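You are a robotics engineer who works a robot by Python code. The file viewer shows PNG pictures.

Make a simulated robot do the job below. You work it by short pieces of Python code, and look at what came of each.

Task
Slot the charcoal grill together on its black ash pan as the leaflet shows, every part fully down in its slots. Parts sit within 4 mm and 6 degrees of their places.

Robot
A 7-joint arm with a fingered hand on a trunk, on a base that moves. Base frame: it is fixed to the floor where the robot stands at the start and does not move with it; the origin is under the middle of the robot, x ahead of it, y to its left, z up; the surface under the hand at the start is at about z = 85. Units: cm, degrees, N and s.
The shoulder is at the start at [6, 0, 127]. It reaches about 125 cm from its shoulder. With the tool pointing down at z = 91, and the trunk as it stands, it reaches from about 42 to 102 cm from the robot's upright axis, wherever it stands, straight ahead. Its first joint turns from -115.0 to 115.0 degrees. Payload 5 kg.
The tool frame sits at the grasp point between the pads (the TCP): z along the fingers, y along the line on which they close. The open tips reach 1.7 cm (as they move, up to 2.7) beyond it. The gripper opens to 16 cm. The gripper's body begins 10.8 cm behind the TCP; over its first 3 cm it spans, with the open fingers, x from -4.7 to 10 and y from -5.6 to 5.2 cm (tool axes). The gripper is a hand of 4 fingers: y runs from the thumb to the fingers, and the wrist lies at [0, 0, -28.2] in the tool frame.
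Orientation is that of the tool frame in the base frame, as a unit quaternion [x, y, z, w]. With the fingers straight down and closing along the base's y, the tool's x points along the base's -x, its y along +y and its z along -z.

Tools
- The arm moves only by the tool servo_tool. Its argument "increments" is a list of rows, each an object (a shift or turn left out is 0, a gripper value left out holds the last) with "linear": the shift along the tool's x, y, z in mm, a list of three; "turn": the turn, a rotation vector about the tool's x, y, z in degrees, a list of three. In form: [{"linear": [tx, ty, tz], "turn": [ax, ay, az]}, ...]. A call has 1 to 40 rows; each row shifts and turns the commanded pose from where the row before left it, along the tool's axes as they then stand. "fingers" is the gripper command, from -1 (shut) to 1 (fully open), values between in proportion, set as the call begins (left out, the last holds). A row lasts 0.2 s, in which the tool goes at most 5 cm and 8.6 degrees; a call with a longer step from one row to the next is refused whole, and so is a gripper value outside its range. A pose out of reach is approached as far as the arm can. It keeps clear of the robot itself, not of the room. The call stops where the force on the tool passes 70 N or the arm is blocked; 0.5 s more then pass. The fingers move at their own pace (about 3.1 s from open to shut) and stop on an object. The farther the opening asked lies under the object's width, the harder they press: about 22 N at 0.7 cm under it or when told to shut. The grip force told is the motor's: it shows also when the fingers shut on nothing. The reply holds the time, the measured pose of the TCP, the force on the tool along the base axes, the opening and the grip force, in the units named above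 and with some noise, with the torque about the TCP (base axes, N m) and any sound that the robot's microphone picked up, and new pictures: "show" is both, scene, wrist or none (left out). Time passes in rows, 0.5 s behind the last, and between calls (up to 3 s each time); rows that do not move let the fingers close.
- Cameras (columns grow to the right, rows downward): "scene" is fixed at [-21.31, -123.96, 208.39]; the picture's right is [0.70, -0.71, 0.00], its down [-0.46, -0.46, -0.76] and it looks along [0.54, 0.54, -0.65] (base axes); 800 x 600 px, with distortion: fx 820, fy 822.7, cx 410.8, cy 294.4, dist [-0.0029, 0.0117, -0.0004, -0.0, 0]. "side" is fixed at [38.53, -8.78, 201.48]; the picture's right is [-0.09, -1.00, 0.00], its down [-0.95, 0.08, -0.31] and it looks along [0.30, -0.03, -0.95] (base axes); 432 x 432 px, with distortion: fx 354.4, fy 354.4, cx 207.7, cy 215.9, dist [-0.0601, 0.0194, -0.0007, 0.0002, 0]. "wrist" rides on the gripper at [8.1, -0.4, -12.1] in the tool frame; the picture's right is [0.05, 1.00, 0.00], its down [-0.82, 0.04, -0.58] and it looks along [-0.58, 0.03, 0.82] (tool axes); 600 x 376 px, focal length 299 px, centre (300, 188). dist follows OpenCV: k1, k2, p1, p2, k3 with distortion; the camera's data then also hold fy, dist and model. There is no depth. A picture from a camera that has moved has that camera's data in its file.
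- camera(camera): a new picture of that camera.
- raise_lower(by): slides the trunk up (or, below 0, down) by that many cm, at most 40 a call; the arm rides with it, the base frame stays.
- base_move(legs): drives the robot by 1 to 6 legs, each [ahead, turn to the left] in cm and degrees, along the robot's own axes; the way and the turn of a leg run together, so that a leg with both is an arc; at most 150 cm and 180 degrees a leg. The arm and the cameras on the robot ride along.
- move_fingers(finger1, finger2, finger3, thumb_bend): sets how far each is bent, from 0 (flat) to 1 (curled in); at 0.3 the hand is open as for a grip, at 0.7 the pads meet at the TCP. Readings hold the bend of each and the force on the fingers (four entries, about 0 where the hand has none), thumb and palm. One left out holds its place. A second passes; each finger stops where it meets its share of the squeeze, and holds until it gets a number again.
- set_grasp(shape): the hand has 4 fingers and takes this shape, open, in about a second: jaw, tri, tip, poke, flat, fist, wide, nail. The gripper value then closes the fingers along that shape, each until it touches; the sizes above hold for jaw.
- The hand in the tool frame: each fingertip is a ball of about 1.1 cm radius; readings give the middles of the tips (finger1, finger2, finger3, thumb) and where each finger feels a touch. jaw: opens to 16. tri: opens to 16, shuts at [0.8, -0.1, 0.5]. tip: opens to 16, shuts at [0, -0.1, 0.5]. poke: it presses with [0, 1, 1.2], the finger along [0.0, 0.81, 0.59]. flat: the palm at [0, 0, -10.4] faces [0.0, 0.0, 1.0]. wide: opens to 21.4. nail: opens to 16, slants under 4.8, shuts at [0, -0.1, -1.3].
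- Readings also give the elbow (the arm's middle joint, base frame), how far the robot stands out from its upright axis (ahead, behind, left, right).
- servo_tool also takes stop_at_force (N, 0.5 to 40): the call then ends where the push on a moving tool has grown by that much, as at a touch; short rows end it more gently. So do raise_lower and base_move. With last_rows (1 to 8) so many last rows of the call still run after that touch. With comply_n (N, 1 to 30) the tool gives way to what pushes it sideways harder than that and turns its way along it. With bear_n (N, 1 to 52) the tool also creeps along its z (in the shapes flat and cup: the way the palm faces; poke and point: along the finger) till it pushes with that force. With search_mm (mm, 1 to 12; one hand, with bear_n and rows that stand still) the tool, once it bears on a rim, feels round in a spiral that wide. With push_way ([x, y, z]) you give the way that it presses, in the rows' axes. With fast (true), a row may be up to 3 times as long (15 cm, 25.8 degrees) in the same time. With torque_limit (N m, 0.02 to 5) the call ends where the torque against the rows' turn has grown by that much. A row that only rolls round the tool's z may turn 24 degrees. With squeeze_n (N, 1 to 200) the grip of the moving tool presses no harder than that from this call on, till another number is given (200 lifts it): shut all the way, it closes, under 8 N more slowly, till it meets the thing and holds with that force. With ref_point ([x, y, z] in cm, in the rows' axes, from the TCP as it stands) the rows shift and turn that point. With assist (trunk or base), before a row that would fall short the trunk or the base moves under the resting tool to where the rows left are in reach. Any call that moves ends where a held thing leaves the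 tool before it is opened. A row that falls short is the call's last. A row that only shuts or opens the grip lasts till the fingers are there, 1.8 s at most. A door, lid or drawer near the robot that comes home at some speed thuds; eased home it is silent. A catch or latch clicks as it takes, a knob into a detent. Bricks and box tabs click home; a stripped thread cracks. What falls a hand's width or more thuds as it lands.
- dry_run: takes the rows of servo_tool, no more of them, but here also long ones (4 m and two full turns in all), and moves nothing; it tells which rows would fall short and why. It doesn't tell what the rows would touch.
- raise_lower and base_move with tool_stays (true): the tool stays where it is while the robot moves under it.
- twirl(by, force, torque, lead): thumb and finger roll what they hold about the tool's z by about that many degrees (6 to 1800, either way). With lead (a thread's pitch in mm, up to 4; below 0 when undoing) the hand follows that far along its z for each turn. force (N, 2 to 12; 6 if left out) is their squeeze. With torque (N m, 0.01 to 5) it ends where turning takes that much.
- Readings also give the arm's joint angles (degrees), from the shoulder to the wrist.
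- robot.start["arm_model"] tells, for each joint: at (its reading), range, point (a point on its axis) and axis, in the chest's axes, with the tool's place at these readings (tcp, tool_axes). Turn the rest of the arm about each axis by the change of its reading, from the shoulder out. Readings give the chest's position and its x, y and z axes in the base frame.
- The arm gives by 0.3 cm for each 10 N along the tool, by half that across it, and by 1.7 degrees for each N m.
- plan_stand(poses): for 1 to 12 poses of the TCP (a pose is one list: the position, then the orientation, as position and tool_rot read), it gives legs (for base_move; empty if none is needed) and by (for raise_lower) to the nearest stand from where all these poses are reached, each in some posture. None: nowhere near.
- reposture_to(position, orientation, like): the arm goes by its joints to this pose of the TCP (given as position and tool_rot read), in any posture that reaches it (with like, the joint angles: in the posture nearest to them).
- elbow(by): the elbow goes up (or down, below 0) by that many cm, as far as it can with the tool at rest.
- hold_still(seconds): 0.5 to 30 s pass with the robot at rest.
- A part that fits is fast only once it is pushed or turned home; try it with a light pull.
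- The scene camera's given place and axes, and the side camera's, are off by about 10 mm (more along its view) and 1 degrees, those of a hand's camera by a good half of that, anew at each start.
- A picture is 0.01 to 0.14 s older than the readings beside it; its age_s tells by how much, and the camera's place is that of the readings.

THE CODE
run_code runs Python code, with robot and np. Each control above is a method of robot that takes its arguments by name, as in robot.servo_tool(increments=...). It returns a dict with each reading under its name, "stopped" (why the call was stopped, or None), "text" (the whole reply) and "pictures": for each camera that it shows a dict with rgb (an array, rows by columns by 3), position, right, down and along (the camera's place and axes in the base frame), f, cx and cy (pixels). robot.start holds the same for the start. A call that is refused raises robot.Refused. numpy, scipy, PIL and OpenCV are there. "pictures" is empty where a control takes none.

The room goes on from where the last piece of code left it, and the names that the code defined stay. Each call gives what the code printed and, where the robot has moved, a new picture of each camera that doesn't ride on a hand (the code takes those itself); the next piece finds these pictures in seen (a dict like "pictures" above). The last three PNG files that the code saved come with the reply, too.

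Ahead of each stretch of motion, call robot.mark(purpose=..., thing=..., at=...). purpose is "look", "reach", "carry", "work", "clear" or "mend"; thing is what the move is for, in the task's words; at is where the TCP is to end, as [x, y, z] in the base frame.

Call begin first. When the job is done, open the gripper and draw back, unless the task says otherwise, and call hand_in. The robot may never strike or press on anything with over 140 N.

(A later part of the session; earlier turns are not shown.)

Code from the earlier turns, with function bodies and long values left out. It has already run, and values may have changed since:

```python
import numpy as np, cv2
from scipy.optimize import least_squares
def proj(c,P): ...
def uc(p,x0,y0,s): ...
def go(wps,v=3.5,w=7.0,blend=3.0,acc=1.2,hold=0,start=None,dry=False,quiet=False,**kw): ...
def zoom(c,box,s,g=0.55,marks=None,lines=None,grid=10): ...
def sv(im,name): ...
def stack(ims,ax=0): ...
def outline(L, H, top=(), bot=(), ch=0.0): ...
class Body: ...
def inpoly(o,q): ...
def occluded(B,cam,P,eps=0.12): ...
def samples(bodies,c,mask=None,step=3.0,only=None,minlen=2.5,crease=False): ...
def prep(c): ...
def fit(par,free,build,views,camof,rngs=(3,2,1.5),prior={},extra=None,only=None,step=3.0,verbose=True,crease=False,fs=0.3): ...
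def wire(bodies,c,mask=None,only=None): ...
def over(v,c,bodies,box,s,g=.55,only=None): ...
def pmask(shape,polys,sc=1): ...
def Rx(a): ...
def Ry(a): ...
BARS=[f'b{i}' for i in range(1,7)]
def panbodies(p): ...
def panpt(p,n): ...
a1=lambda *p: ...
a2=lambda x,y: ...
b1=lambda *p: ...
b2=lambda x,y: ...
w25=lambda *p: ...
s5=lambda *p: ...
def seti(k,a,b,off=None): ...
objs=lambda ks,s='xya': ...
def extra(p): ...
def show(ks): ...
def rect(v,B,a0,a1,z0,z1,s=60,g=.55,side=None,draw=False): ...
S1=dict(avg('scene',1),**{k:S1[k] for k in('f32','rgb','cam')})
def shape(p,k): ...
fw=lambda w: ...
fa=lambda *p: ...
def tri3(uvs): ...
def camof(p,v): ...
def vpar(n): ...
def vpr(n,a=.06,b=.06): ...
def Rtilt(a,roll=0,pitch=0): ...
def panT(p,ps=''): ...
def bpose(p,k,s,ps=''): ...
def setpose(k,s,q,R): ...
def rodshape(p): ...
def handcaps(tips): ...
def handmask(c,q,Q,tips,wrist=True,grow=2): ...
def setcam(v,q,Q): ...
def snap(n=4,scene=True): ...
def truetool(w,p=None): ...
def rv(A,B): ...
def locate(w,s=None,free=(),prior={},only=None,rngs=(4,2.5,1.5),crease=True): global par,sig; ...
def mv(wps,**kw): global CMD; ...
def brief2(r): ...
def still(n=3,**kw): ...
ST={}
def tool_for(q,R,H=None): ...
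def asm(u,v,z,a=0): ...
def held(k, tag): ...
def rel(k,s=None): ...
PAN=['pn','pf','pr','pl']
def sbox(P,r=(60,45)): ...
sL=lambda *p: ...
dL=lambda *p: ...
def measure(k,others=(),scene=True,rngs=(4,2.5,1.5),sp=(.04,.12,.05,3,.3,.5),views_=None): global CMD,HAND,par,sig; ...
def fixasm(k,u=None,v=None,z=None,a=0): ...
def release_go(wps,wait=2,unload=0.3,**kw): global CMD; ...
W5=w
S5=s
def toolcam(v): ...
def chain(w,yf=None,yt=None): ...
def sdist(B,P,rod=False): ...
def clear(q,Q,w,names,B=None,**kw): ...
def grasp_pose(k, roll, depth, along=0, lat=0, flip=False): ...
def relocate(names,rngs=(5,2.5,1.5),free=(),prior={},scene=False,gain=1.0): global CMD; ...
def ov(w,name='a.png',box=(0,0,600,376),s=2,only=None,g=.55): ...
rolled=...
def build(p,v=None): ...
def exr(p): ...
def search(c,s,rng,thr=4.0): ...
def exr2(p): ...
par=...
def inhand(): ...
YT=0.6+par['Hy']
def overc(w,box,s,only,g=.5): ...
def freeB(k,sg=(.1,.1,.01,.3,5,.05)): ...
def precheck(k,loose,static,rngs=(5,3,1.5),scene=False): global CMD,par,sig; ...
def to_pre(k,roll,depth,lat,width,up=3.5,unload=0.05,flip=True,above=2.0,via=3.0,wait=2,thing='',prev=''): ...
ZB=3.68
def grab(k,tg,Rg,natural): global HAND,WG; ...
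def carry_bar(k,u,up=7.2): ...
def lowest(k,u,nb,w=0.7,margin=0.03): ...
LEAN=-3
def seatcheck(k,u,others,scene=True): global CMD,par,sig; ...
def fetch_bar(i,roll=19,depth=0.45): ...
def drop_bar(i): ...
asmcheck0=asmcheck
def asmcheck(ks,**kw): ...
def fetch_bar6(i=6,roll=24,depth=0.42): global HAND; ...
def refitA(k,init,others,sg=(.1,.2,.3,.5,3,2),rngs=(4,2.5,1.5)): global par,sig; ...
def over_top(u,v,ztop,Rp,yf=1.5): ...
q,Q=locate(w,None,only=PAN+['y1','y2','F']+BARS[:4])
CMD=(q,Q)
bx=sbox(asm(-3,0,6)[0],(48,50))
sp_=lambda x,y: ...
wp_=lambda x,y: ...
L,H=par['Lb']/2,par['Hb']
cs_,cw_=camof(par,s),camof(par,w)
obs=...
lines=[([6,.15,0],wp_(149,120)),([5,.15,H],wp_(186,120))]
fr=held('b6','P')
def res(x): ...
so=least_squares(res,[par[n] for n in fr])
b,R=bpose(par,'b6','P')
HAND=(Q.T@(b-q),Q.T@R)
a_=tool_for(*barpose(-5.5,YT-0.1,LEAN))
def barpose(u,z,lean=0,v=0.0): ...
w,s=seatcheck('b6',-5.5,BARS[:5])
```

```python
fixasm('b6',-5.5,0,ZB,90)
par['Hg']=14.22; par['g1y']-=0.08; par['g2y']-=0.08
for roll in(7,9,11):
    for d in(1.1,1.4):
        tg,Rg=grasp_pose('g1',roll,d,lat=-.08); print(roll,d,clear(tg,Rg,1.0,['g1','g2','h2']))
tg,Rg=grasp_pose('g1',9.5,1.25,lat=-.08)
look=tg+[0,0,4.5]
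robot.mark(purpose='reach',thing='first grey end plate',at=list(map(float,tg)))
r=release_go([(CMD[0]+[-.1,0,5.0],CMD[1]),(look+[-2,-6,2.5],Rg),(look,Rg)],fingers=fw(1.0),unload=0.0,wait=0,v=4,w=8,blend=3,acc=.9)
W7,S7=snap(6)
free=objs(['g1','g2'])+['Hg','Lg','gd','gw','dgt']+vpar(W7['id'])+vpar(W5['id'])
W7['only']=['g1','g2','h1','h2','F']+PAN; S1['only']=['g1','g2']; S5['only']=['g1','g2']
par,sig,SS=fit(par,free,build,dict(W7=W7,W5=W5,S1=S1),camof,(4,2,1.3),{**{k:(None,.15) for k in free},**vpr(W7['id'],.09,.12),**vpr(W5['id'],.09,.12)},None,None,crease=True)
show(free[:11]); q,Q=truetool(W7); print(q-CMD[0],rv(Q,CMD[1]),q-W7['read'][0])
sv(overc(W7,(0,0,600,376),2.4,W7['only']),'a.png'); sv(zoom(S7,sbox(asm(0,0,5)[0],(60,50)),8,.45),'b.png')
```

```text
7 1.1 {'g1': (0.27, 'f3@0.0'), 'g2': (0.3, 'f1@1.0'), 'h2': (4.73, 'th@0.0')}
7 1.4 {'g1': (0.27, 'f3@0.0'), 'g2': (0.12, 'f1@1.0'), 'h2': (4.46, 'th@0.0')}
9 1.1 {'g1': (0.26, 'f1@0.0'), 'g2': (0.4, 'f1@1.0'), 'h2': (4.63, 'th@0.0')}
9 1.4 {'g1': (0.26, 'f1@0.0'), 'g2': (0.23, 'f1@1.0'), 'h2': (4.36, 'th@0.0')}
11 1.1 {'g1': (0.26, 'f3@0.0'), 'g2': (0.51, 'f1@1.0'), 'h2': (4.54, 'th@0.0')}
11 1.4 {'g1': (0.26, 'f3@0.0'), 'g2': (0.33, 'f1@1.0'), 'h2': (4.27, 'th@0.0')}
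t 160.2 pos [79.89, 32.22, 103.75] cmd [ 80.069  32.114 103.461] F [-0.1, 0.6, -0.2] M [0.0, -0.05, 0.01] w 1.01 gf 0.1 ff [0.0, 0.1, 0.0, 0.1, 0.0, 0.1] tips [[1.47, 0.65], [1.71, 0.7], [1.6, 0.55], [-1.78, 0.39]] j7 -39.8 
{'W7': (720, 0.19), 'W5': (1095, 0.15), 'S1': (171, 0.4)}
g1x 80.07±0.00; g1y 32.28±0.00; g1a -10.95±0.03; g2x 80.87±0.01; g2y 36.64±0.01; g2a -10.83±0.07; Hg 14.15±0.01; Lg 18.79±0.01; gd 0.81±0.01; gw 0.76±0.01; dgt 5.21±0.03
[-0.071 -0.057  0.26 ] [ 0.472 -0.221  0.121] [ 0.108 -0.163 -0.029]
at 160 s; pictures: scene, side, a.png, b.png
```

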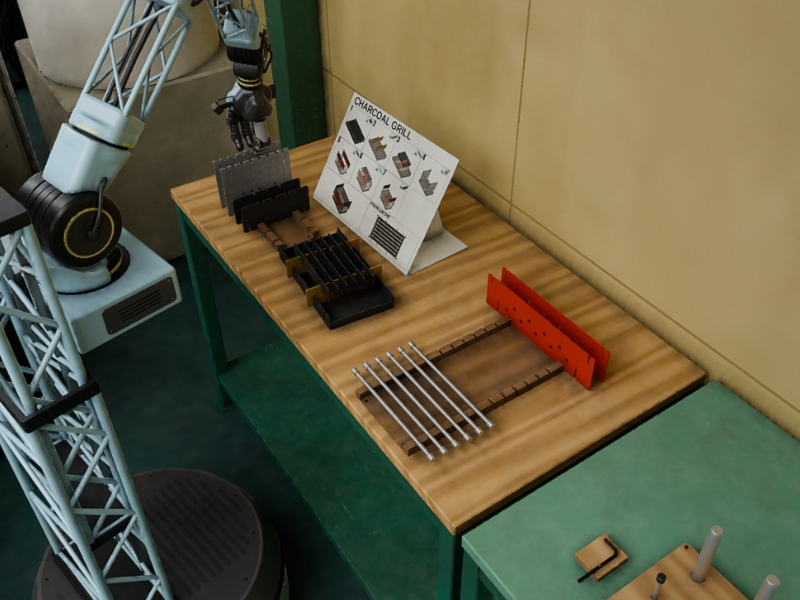

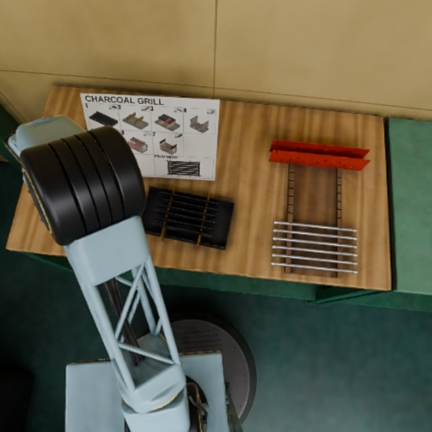

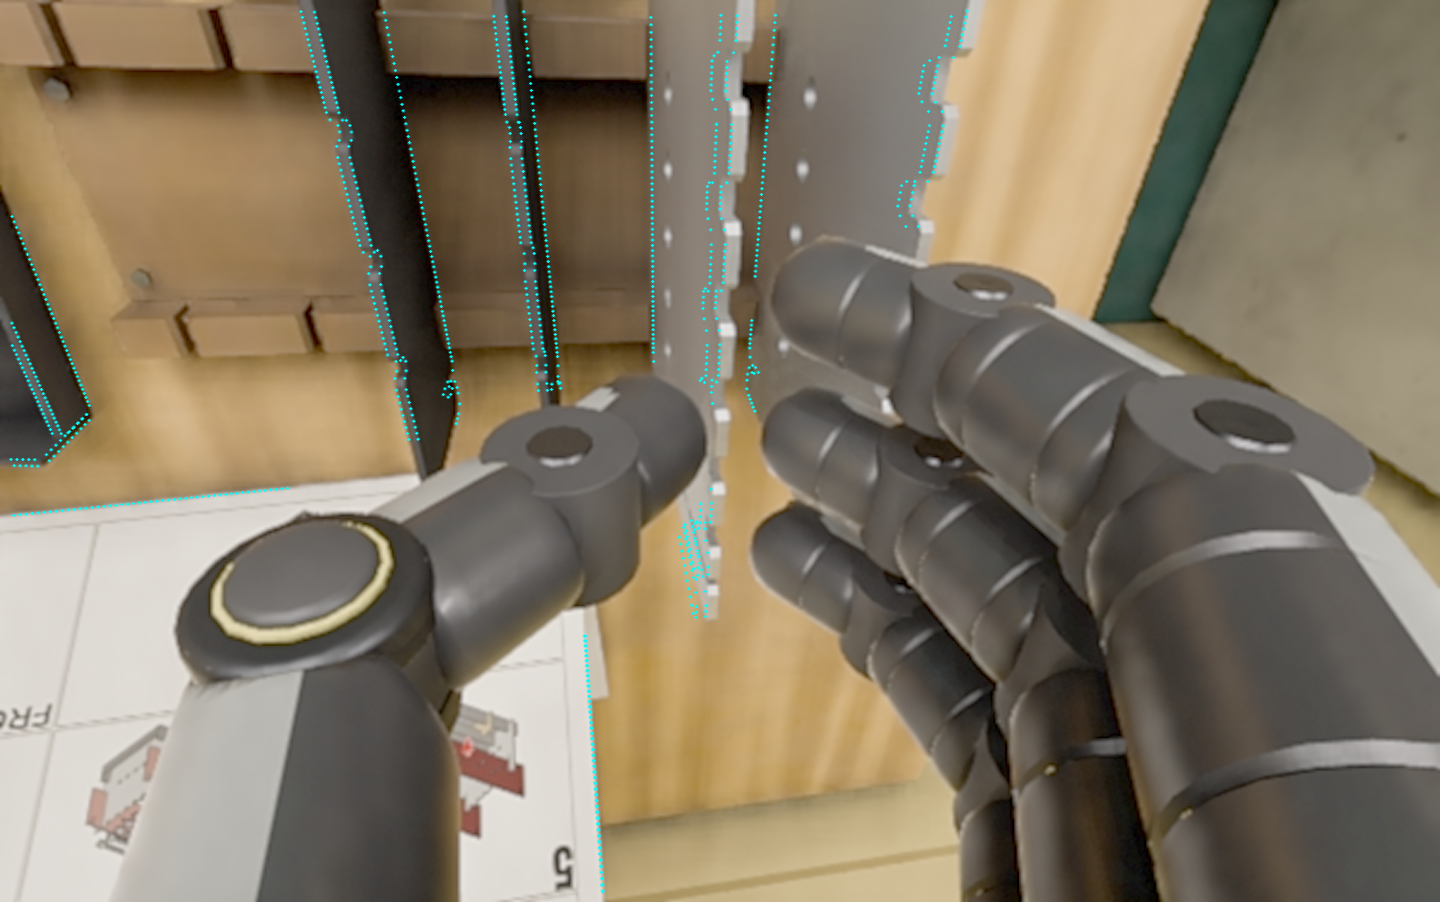

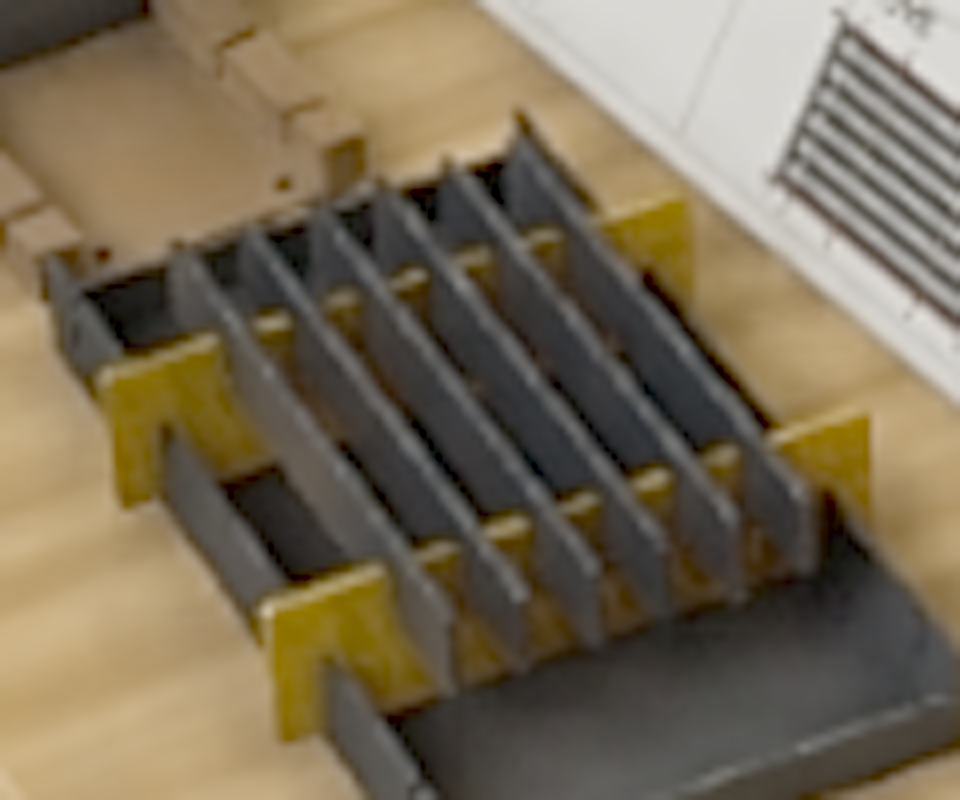

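```python
frs=[]
for k in('g1','g2'):
    q_,R_=bpose(par,k,''); frs+=setpose(k,'B',q_,R_@Rx(-1.1)); ST[k]='B'
    for v in(W7,W5,S1): v['st'][k]='B'
free=[n for n in frs if n[-1] in 'xyal']+['Hg','Lg','gd','gw','dgt']+vpar(W7['id'])
par,sig,SS=fit(par,free,build,dict(W7=W7,W5=W5,S1=S1),camof,(2,1.5,1.2),{**{k:(None,1 if k.endswith('_l') else .15) for k in free},**vpr(W7['id'],.09,.12)},None,None,crease=True)
show(free[:13]); q,Q=truetool(W7); print(q-CMD[0],rv(Q,CMD[1]),q-W7['read'][0])
sv(stack([overc(W7,(250,0,420,130),6,['g1','g2']),overc(W7,(270,130,320,270),6,['g1','g2'])],1),'a.png'); sv(overc(W5,(160,290,440,376),5,['g1']),'b.png')
```

```text
{'W7': (820, 0.18), 'W5': (1082, 0.14), 'S1': (173, 0.33)}
g1@B_x 80.08±0.00; g1@B_y 32.17±0.01; g1@B_a -10.78±0.02; g1@B_l -1.73±0.04; g2@B_x 80.91±0.01; g2@B_y 36.58±0.01; g2@B_a -10.86±0.07; g2@B_l -1.40±0.06; Hg 14.15±0.00; Lg 18.90±0.01; gd 0.80±0.01; gw 0.81±0.01; dgt 5.11±0.02
[ 0.029 -0.063  0.202] [ 0.39  -0.038  0.094] [ 0.208 -0.169 -0.087]
at 160 s; pictures: a.png, b.png
```

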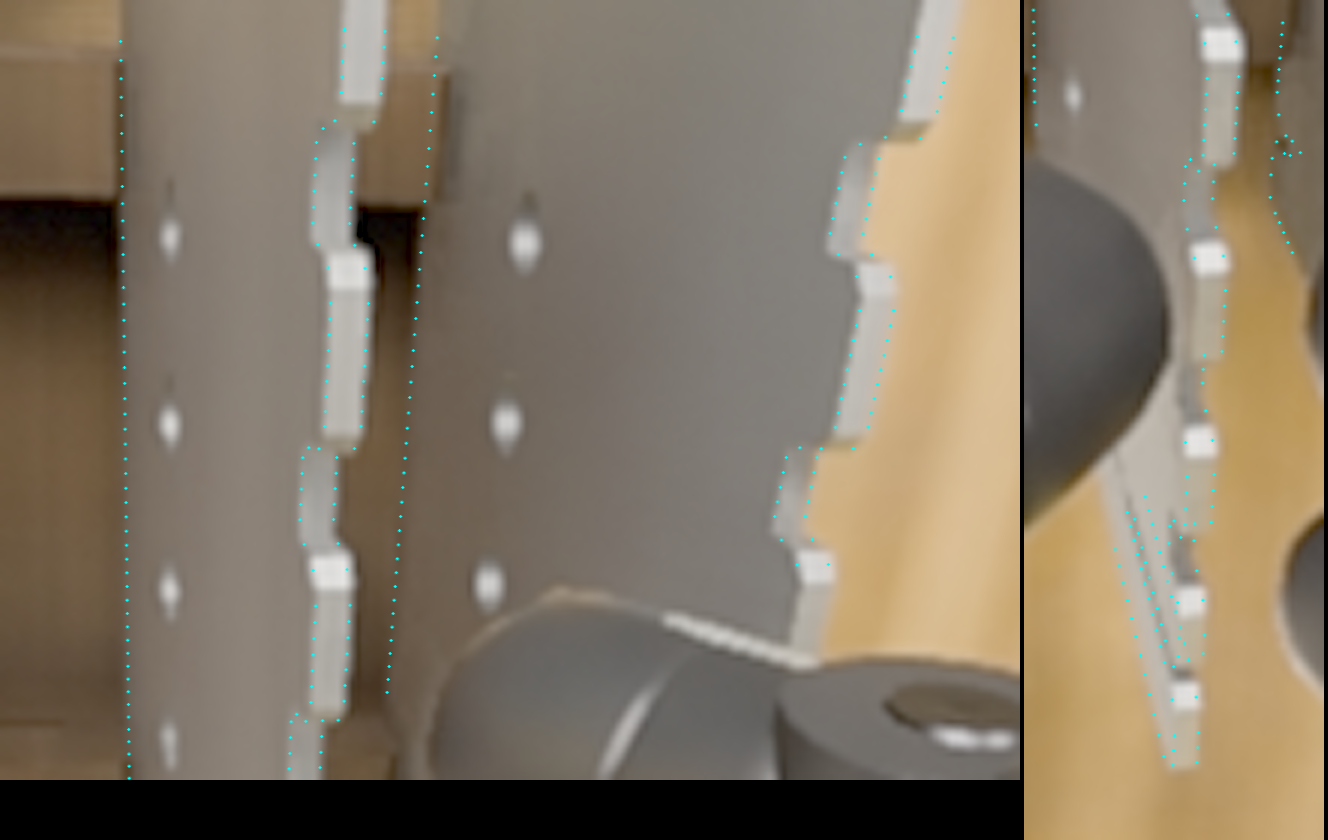

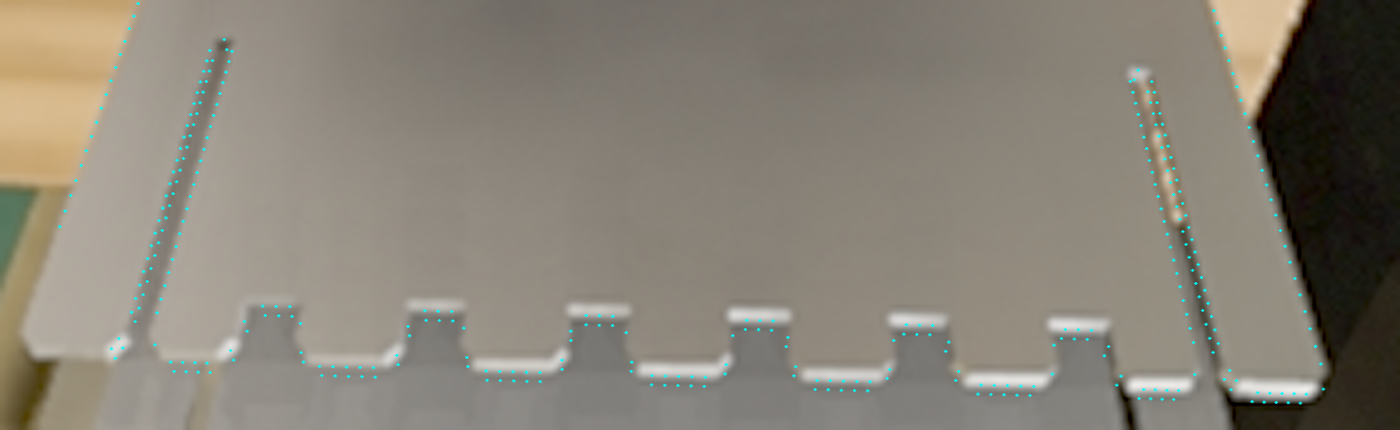

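```python
par['Hg']=13.98; par['dgt']=5.0
par,sig,SS=fit(par,free,build,dict(W7=W7,W5=W5,S1=S1),camof,(1.5,1.2),{**{k:(None,1 if k.endswith('_l') else .15) for k in free},**vpr(W7['id'],.09,.12)},None,None,crease=True)
show(free[:13]); CMD=truetool(W7)
tg,Rg=grasp_pose('g1',9.5,1.3,lat=-.08); print(clear(tg,Rg,1.0,['g1','g2']))
r=mv([(tg+[0,0,2.2],Rg),(tg,Rg)],v=.8,acc=.5,blend=.5,stop_at_force=3)
if not r['stopped']:
    r=still(2,fingers=-1)
    q0,R0=bpose(par,'g1','B'); HAND=rolled((CMD[1].T@(q0-CMD[0]),CMD[1].T@R0),9.5)
    robot.mark(purpose='carry',thing='first grey end plate',at=list(map(float,asm(0,-12.5,13.7)[0])))
    r=mv([(CMD[0]+[0,0,2.5],CMD[1])],v=.8,acc=.3,hold=2)
    w,s=measure('g1',['h1','h2','g2'],sp=(.06,.4,.08,2,.3,.6),rngs=(6,4,2.5,1.5)); print('roll in hand',inhand(),'top in hand',HAND[0]+HAND[1]@[0,0,par['Hg']])
    sv(overc(w,(150,0,450,376),2.4,['g1','g2','h2']),'a.png')
```

```text
{'W7': (817, 0.18), 'W5': (1096, 0.14), 'S1': (168, 0.38)}
g1@B_x 80.08±0.00; g1@B_y 32.17±0.01; g1@B_a -10.78±0.02; g1@B_l -1.86±0.04; g2@B_x 80.91±0.01; g2@B_y 36.57±0.01; g2@B_a -10.82±0.07; g2@B_l -1.70±0.06; Hg 14.00±0.00; Lg 18.91±0.01; gd 0.81±0.01; gw 0.80±0.01; dgt 4.97±0.02
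{'g1': (0.3, 'f1@0.0'), 'g2': (0.29, 'f3@1.0')}
t 162.7 pos [80.1, 32.36, 98.62] cmd [80.132 32.45  98.687] F [-0.8, 0.1, 0.0] M [0.03, 0.0, -0.01] w 1.01 gf 0.0 ff [0.0, 0.0, 0.0, 0.0, 0.0, 0.0] tips [[1.47, 0.65], [1.71, 0.7], [1.6, 0.55], [-1.78, 0.39]] j7 -38.1 
t 163.9 pos [80.08, 32.33, 98.64] cmd [80.132 32.45  98.687] F [-0.07, -0.18, -0.24] M [-0.03, -0.02, 0.0] w 0.01 gf 22.3 ff [5.8, 6.0, 5.6, 0.0, 17.5, 0.1] tips [[0.92, 0.64], [0.9, 0.57], [0.87, 0.55], [-1.17, 0.42]] j7 -38.1 
    touch: [[3.01, 0.12, 0.44], [0.01, 0.09, 0.43], [-2.98, 0.15, 0.37], [0.01, -0.11, 0.5]]
t 165.4 pos [80.15, 32.46, 101.07] cmd [ 80.132  32.45  101.187] F [-0.29, 0.28, -6.1] M [0.0, -0.04, 0.01] w 0.01 gf 22.0 ff [5.6, 5.8, 5.5, 0.1, 17.0, 0.0] tips [[0.92, 0.64], [0.9, 0.57], [0.88, 0.59], [-1.17, 0.42]] j7 -38.6 
    touch: [[3.05, 0.11, 0.62], [0.04, 0.08, 0.5], [-2.98, 0.08, 0.37], [-0.04, -0.15, 0.52]]
{'w': (731, 0.18), 's': (670, 0.15)}
tool [ 80.147  32.373 101.137] | -cmd [ 0.015 -0.077 -0.05 ] [-0.286 -0.171  0.054] | -read [-0.003 -0.087  0.067] | -cam [ 0.102 -0.13   0.005]
g1 in pan frame [-3.847 37.921  3.034] [ 5.938 -0.358  0.323] (yaw,pitch,lean) sig [0.024 0.007 0.026 0.026 0.034 0.102] | moved in hand [-0.041  0.023  0.03 ] [ 0.572 -0.137  0.04 ]
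roll in hand 8.9 top in hand [ 0.074  0.157 -0.934]
at 165 s; pictures: scene, side, a.png
```

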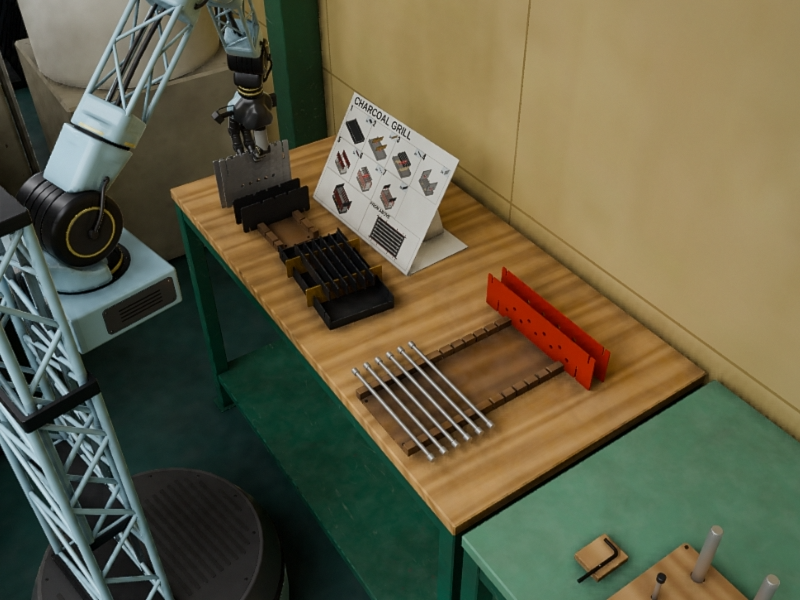

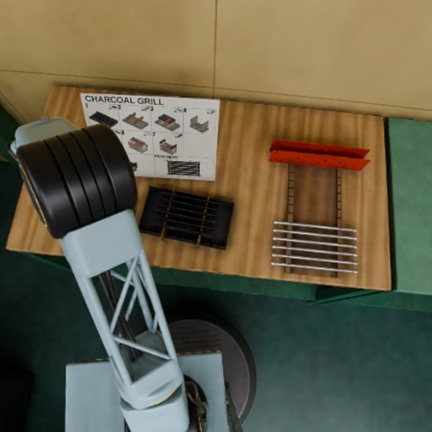

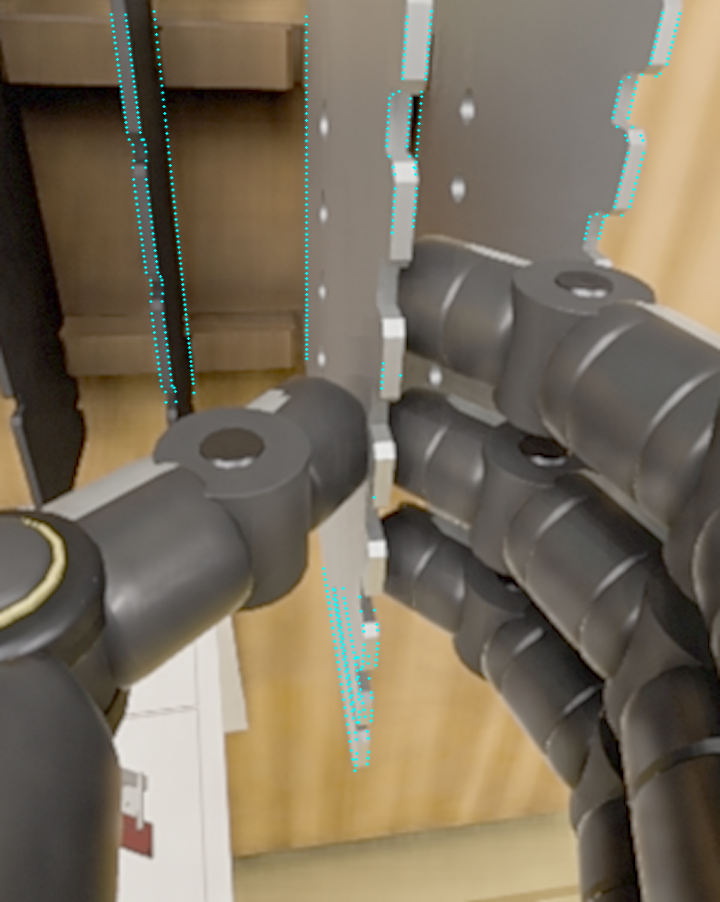

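```python
hov=tool_for(*asm(0,-12.5,par['Hp']+0.7))
zc=CMD[0][2]+7.6
r=mv([(np.r_[CMD[0][:2],zc],CMD[1]),(np.r_[hov[0][:2],zc-1.0],hov[1]),hov],v=3.2,blend=1.8,acc=.6,hold=2)
w,s=measure('g1',['y1','y2']+BARS,sp=(.06,.4,.08,2,.3,.6),rngs=(5,3,1.5)); print('roll in hand',inhand())
sv(overc(w,(0,0,600,376),2.2,['g1','y1','F']+PAN+BARS),'a.png'); ov(s,'b.png',sbox(asm(0,-12,10)[0],(55,60)),8)
```

```text
t 170.9 pos [69.19, -17.02, 102.23] cmd [ 69.503 -16.991 102.381] F [0.1, -0.09, -6.02] M [-0.02, -0.01, 0.03] w 0.01 gf 22.4 ff [5.7, 6.0, 5.5, 0.0, 17.1, 0.0] tips [[0.92, 0.64], [0.9, 0.57], [0.88, 0.59], [-1.17, 0.42]] j7 -85.3 
    touch: [[3.08, 0.09, 0.52], [-0.01, 0.05, 0.5], [-3.03, 0.13, 0.43], [-0.07, -0.2, 0.51]]
{'w': (1336, 0.24), 's': (494, 0.2)}
tool [ 69.196 -16.937 102.273] | -cmd [-0.307  0.054 -0.108] [ 0.159 -0.106  0.099] | -read [0.006 0.083 0.043] | -cam [-0.106  0.061  0.066]
g1 in pan frame [ -0.387 -12.442   4.12 ] [0.319 0.319 0.401] (yaw,pitch,lean) sig [0.018 0.007 0.017 0.026 0.03  0.088] | moved in hand [-0.09   0.053 -0.05 ] [0.219 0.376 0.218]
roll in hand 8.7
at 171 s; pictures: scene, side, a.png, b.png
```

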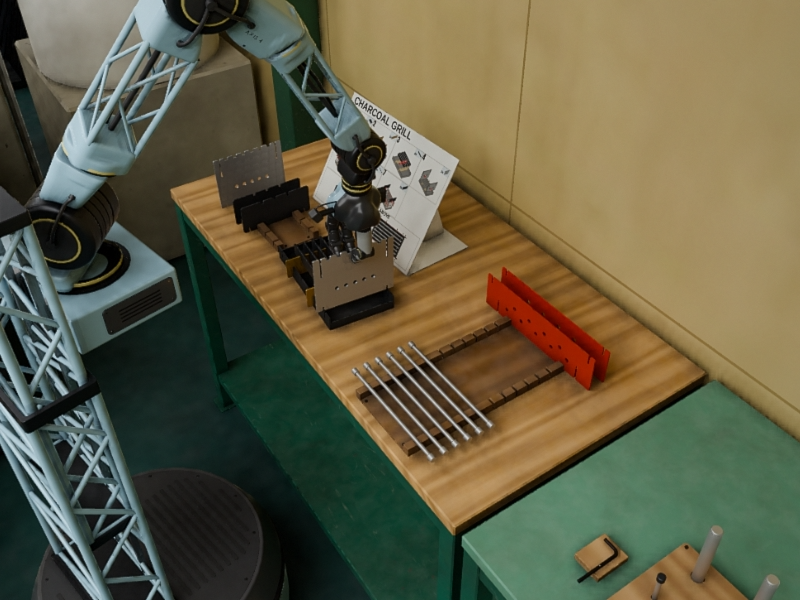

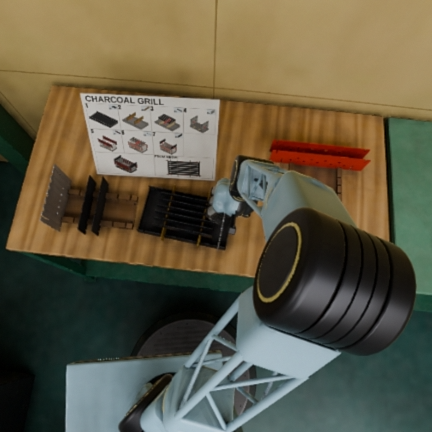

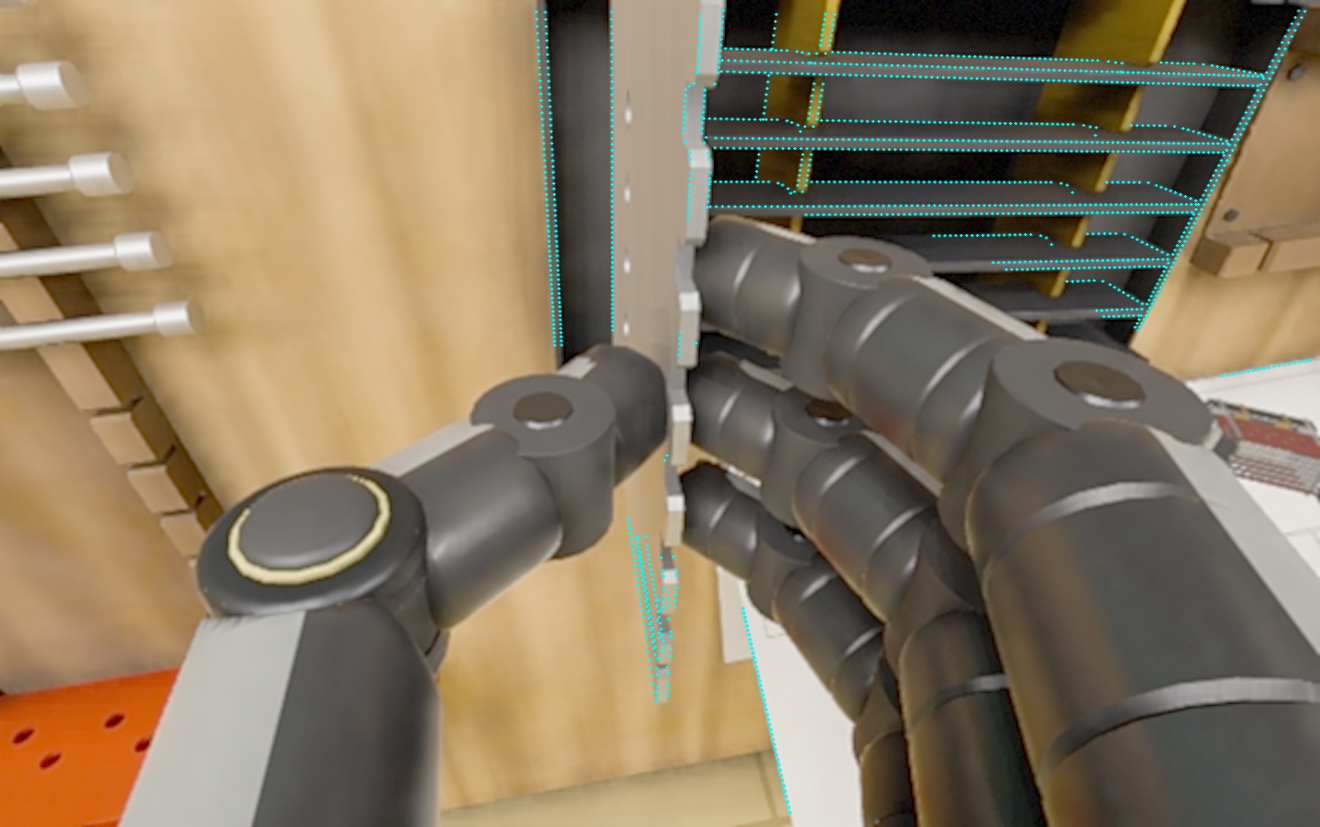

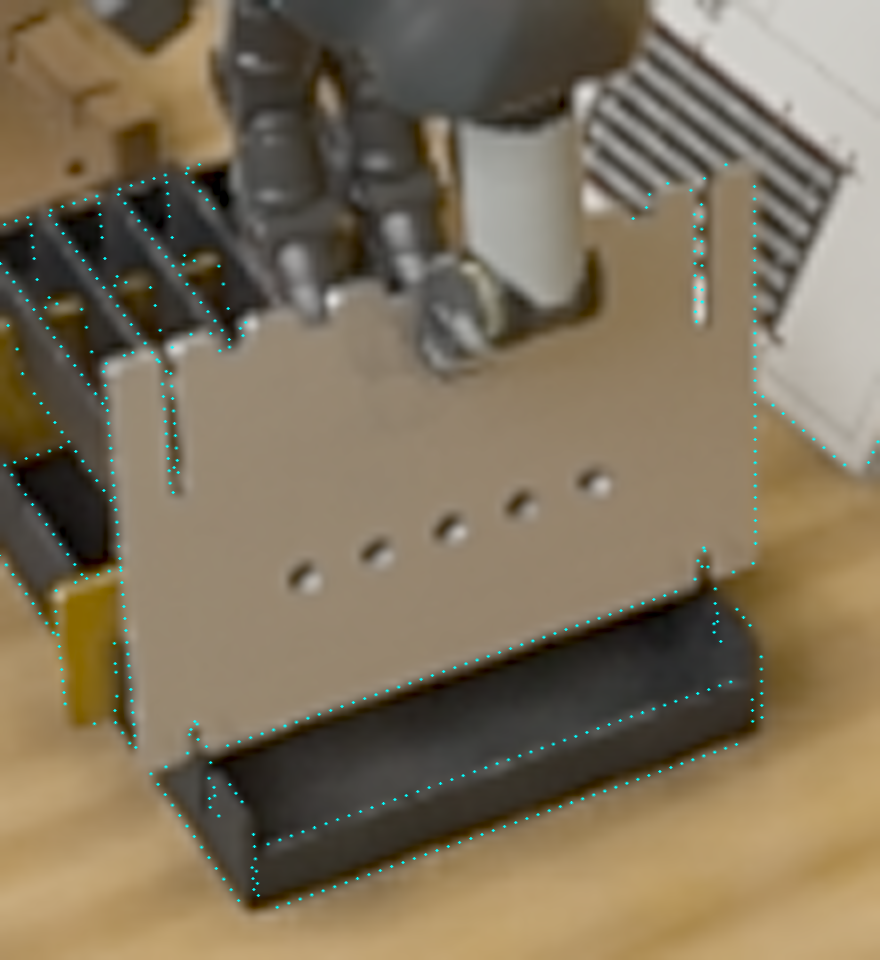

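```python
def near(k,target,tol=0.13,others=(),sp=(.04,.15,.05,1,.25,.4)):
    w,s=measure(k,others,sp=sp,rngs=(3,2,1.3)); q,e=rel(k); return w,s,np.abs(q[:2]-np.array(target)).max()<tol
r=mv([tool_for(*asm(-0.05,-12.5,par['Hp']+0.15))],v=.3,w=1,acc=.3)
w,s,ok=near('g1',(-.05,-12.5),0.2,['y1','y2']+BARS)
if ok:
    r=mv([tool_for(*asm(-0.05,-12.5,par['Hp']-0.5)),tool_for(*asm(-0.05,-12.5,0.0))],v=0.4,w=1,blend=0.2,acc=.3,stop_at_force=12)
    w,s=measure('g1',['y1','y2']+BARS,sp=(.1,.2,.1,1.5,.4,.6),rngs=(5,3,1.5))
    ov(s,'b.png',sbox(asm(0,-12,8)[0],(55,60)),7)
```

```text
t 171.7 pos [69.57, -16.96, 101.88] cmd [ 69.458 -16.981 101.882] F [-0.7, 0.4, -5.8] M [0.01, 0.02, -0.02] w 0.01 gf 21.5 ff [5.6, 6.0, 5.6, 0.0, 17.0, 0.0] tips [[0.92, 0.64], [0.9, 0.57], [0.88, 0.59], [-1.17, 0.42]] j7 -84.4 
    touch: [[3.05, 0.0, 0.51], [0.05, 0.08, 0.56], [-2.99, 0.15, 0.34], [0.04, -0.19, 0.45]]
{'w': (1362, 0.23), 's': (488, 0.19)}
tool [ 69.513 -16.878 101.933] | -cmd [0.054 0.104 0.051] [ 0.137 -0.109 -0.238] | -read [-0.057  0.082  0.053] | -cam [-0.009  0.011 -0.04 ]
g1 in pan frame [ -0.046 -12.354   3.771] [-0.223  0.055  0.126] (yaw,pitch,lean) sig [0.017 0.006 0.016 0.026 0.029 0.083] | moved in hand [-0.033 -0.007 -0.008] [-0.037  0.119  0.015]
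t 174.4 pos [69.49, -16.95, 98.65] cmd [ 69.478 -16.964  98.666] F [-0.4, 0.5, -3.6] M [-0.03, -0.06, 0.0] w 0.01 gf 22.0 ff [6.0, 7.0, 5.9, 0.1, 19.0, 0.0] tips [[0.92, 0.64], [0.9, 0.57], [0.88, 0.59], [-1.19, 0.33]] j7 -83.3 STOP stopped in row 10: the force on the tool changed by as much as was asked; the commanded pose now lies on the row's line, as far along as the tool got
    touch: [[3.04, 0.13, 0.46], [-0.04, 0.19, 0.51], [-2.98, 0.18, 0.41], [0.02, -0.2, 0.5]]
{'w': (1326, 0.27), 's': (483, 0.18)}
tool [ 69.454 -16.938  98.731] | -cmd [-0.024  0.026  0.064] [ 0.001  0.028 -0.044] | -read [-0.036  0.012  0.081] | -cam [-0.011  0.04   0.048]
g1 in pan frame [ -0.055 -12.489   0.669] [-0.219 -0.155 -0.136] (yaw,pitch,lean) sig [0.021 0.007 0.018 0.026 0.03  0.096] | moved in hand [ 0.063 -0.051  0.1  ] [-0.224 -0.351 -0.042]
at 174 s; pictures: scene, side, b.png
```

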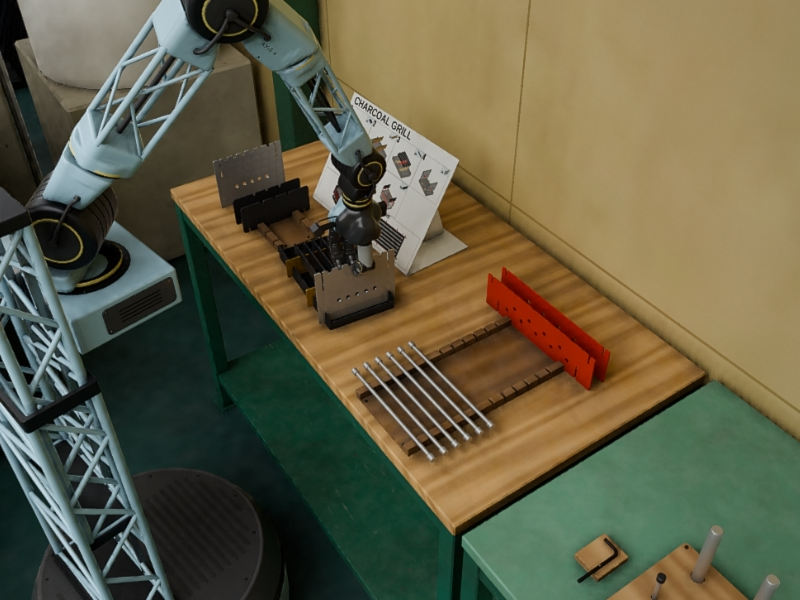

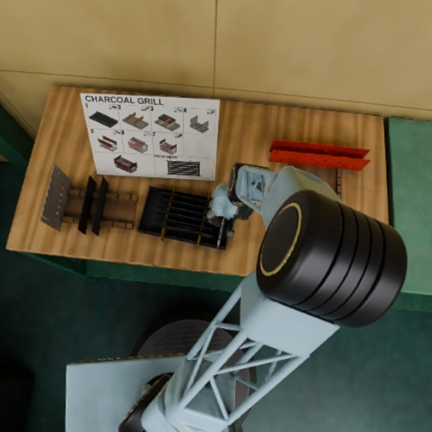

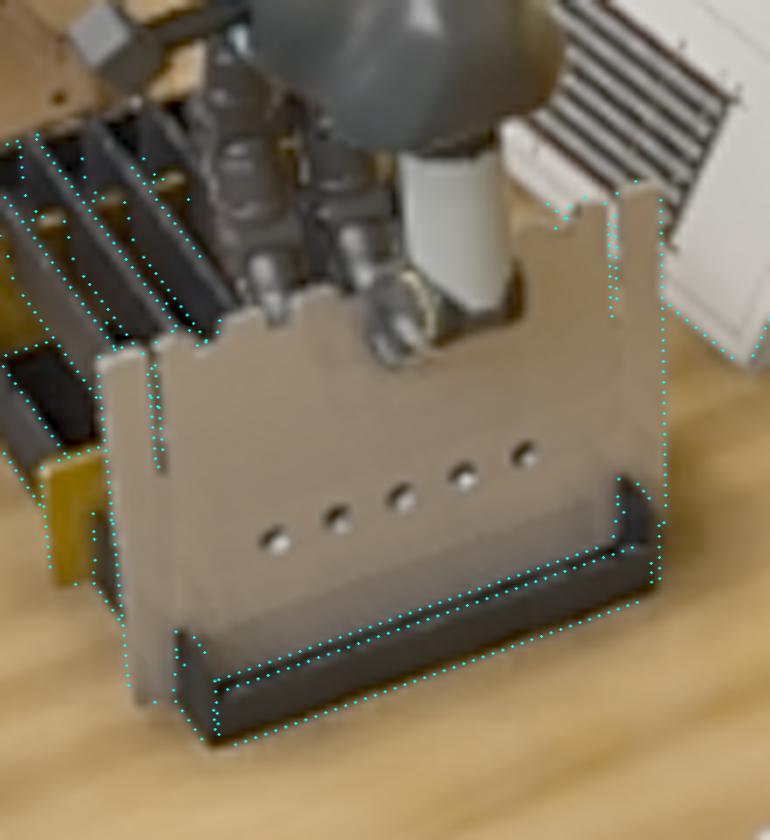

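```python
ZG=0.6
fixasm('g1',0,-12.5,ZG)
tg,Rg=grasp_pose('g2',9.0,1.5)
robot.mark(purpose='clear',thing='first grey end plate',at=list(map(float,CMD[0]+[0,0,4.5])))
r=release_go([(CMD[0]+[0,0,4.8],CMD[1]),(tg+[0,0,5.5],Rg),(tg+[0,0,3.2],Rg)],fingers=fw(1.4),unload=-0.03,wait=4,v=4,blend=1.5,acc=.7)
robot.mark(purpose='reach',thing='second grey end plate',at=list(map(float,tg)))
fr=[f'g2@B_{c}' for c in 'xyal']
w,s=relocate(['g2','h1','h2','F']+PAN,free=fr,prior={n:(None,g) for n,g in zip(fr,(.03,.05,.2,.5))},rngs=(4,2.5,1.5))
show(fr)
sv(overc(w,(150,0,450,376),2,['g2','h2']),'a.png')
s=asmcheck0(['g1'],sg=(.05,.05,.2,.2,2,.3)); ov(s,'b.png',sbox(asm(0,-10,8)[0],(55,60)),7)
```

```text
t 180.6 pos [80.87, 36.89, 101.4] cmd [ 80.975  36.902 101.7  ] F [0.1, 0.4, -0.3] M [-0.03, -0.03, 0.02] w 1.41 gf 0.0 ff [0.0, 0.0, 0.0, 0.0, 0.0, 0.0] tips [[1.76, 0.55], [1.81, 0.67], [1.63, 0.62], [-2.04, 0.33]] j7 -38.3 
{'w': (581, 0.17)}
tool [ 80.924  36.773 101.494] | -cmd [-0.051 -0.129 -0.206] [-0.11  -0.056  0.332] | -read [ 0.054 -0.117  0.094] | -cam [ 0.078 -0.202 -0.037] sig [0.018 0.013 0.014 0.035 0.033 0.018]
g2@B_x 80.89±0.02; g2@B_y 36.61±0.01; g2@B_a -9.98±0.04; g2@B_l -0.69±0.05
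g1 u v z [ -0.027 -12.493   0.654] yaw lean pitch [-0.2  0.1 -0.3] sz 0.04
at 181 s; pictures: scene, side, a.png, b.png
```

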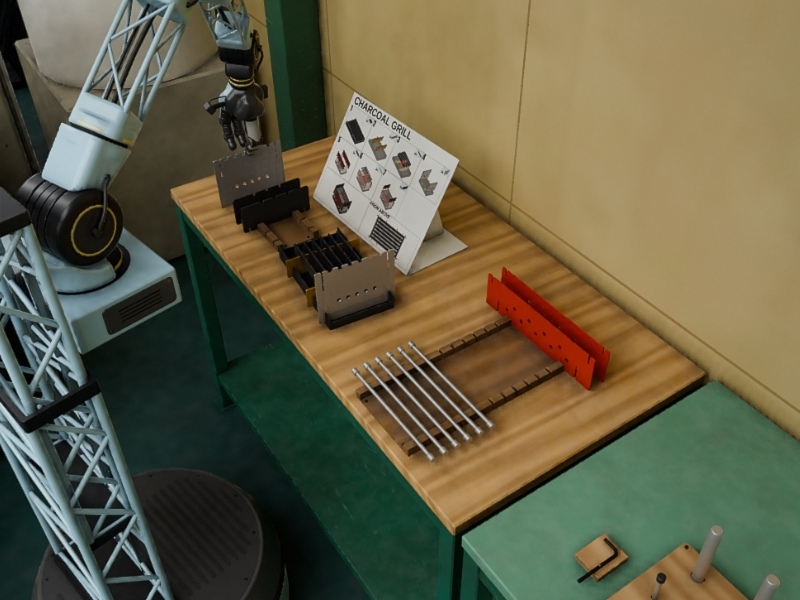

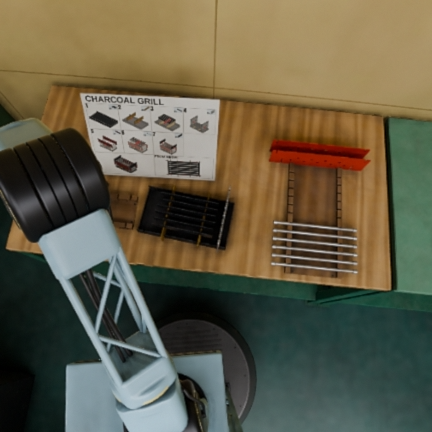

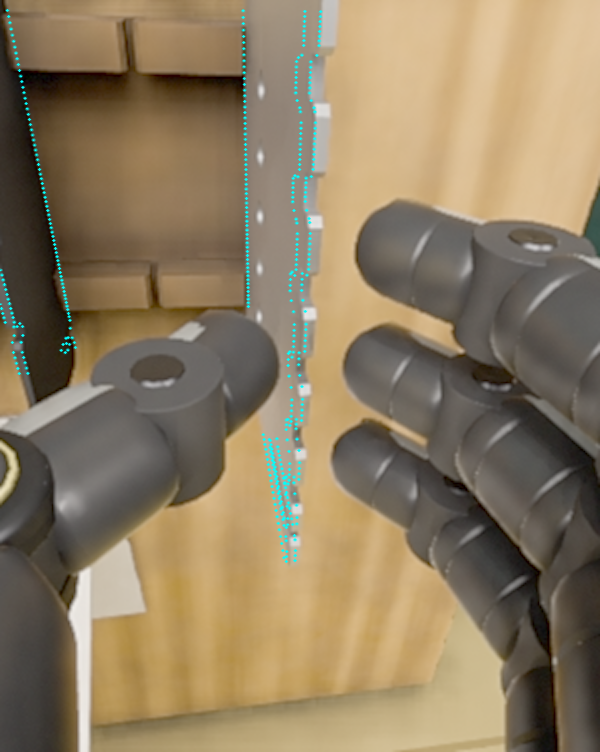

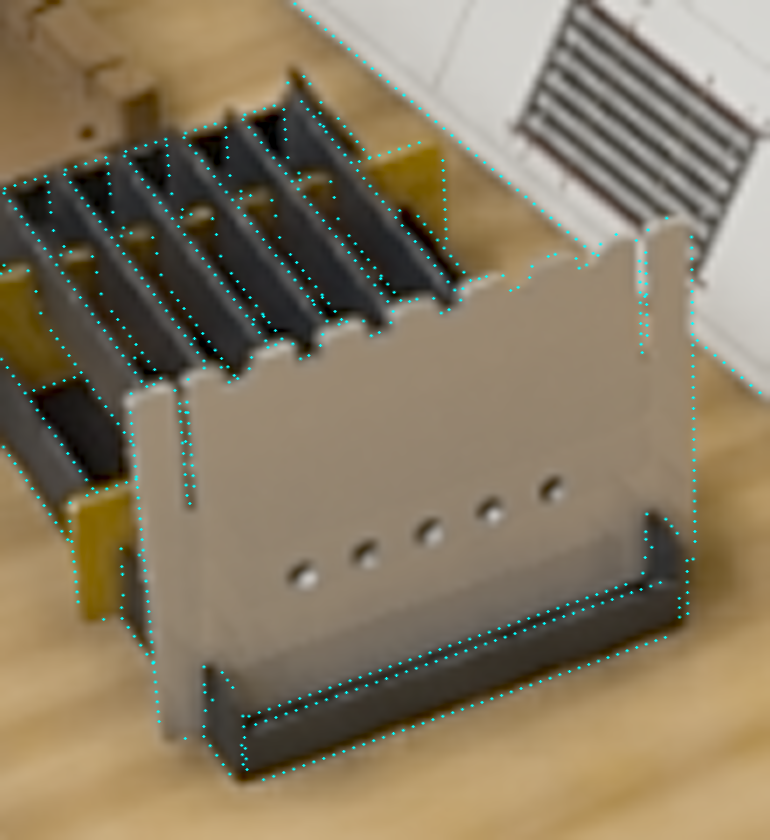

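```python
par.update({'g2@B_x':80.91,'g2@B_y':36.57,'g2@B_a':-10.8,'g2@B_l':-1.95})
q,Q=locate(w,None,fr,{n:(None,g) for n,g in zip(fr,(.03,.05,.1,.5))},['g2','h1','h2','F']+PAN,(2,1.5,1.2)); show(fr); CMD=(q,Q)
sv(overc(w,(250,0,400,300),3,['g2','h2']),'c.png')
tg,Rg=grasp_pose('g2',9.0,1.5)
r=mv([(tg,Rg)],v=.8,acc=.5,stop_at_force=3)
if not r['stopped']:
    r=still(2,fingers=-1)
    q0,R0=bpose(par,'g2','B'); HAND=rolled((CMD[1].T@(q0-CMD[0]),CMD[1].T@R0),8.8)
    hov=tool_for(*asm(0,12.5,par['Hp']+0.8))
    robot.mark(purpose='carry',thing='second grey end plate',at=list(map(float,hov[0]-[0,0,3.7])))
    zc=CMD[0][2]+9.6
    r=mv([(np.r_[CMD[0][:2],zc],CMD[1]),(np.r_[hov[0][:2],zc],hov[1]),hov],v=2.6,blend=1.5,acc=.45,hold=2)
    w,s=measure('g2',['y1','y2','g1','h1']+BARS,sp=(.08,.4,.1,2,.4,.6),rngs=(5,3,1.5)); print('roll in hand',inhand())
    sv(overc(w,(0,0,600,376),2.2,['g2','y2','F','h1']+PAN+BARS),'a.png'); ov(s,'b.png',sbox(asm(0,12,10)[0],(55,60)),8)
```

```text
{'w': (641, 0.13)}
tool [ 80.933  36.771 101.475] | -cmd [-0.042 -0.131 -0.226] [-0.139 -0.041  0.336] | -read [ 0.063 -0.119  0.075] | -cam [ 0.087 -0.205 -0.056] sig [0.018 0.013 0.014 0.034 0.032 0.017]
g2@B_x 80.90±0.01; g2@B_y 36.60±0.01; g2@B_a -10.71±0.03; g2@B_l -1.66±0.04
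t 182.3 pos [80.84, 37.01, 98.37] cmd [80.96  36.925 98.5  ] F [0.1, 0.2, -1.1] M [0.01, -0.01, -0.01] w 1.41 gf 0.1 ff [0.1, 0.0, 0.0, 0.0, 0.1, 0.1] tips [[1.76, 0.55], [1.81, 0.67], [1.63, 0.62], [-2.04, 0.33]] j7 -37.8 
t 184.2 pos [80.84, 37.04, 98.33] cmd [80.96  36.925 98.5  ] F [-0.23, -0.2, -0.01] M [-0.04, -0.01, -0.04] w 0.0 gf 22.0 ff [6.2, 6.6, 5.3, 0.0, 18.5, 0.0] tips [[0.98, 0.62], [1.0, 0.6], [1.01, 0.69], [-1.13, 0.38]] j7 -37.7 
    touch: [[2.96, 0.18, 0.48], [0.02, 0.21, 0.35], [-3.02, 0.21, 0.38], [-0.11, -0.09, 0.55]]
t 190.2 pos [76.58, 7.03, 102.18] cmd [ 76.578   6.964 102.325] F [0.04, 0.0, -6.13] M [0.01, 0.0, -0.02] w 0.0 gf 22.1 ff [6.0, 6.5, 5.9, 0.0, 18.5, 0.0] tips [[0.98, 0.62], [1.0, 0.6], [1.01, 0.69], [-1.13, 0.38]] j7 -59.8 
    touch: [[3.01, 0.22, 0.45], [0.07, 0.23, 0.5], [-3.0, 0.22, 0.37], [-0.07, -0.09, 0.55]]
{'w': (1780, 0.3), 's': (816, 0.22)}
tool [ 76.442   7.074 102.295] | -cmd [-0.136  0.11  -0.03 ] [-0.129  0.039 -0.194] | -read [-0.138  0.044  0.115] | -cam [ 0.008 -0.006  0.022]
g2 in pan frame [-0.172 12.87   4.398] [0.038 0.201 0.938] (yaw,pitch,lean) sig [0.023 0.008 0.02  0.025 0.027 0.099] | moved in hand [-0.01   0.335  0.045] [1.072 0.202 0.231]
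roll in hand 7.7
at 190 s; pictures: scene, side, c.png, a.png, b.png
```

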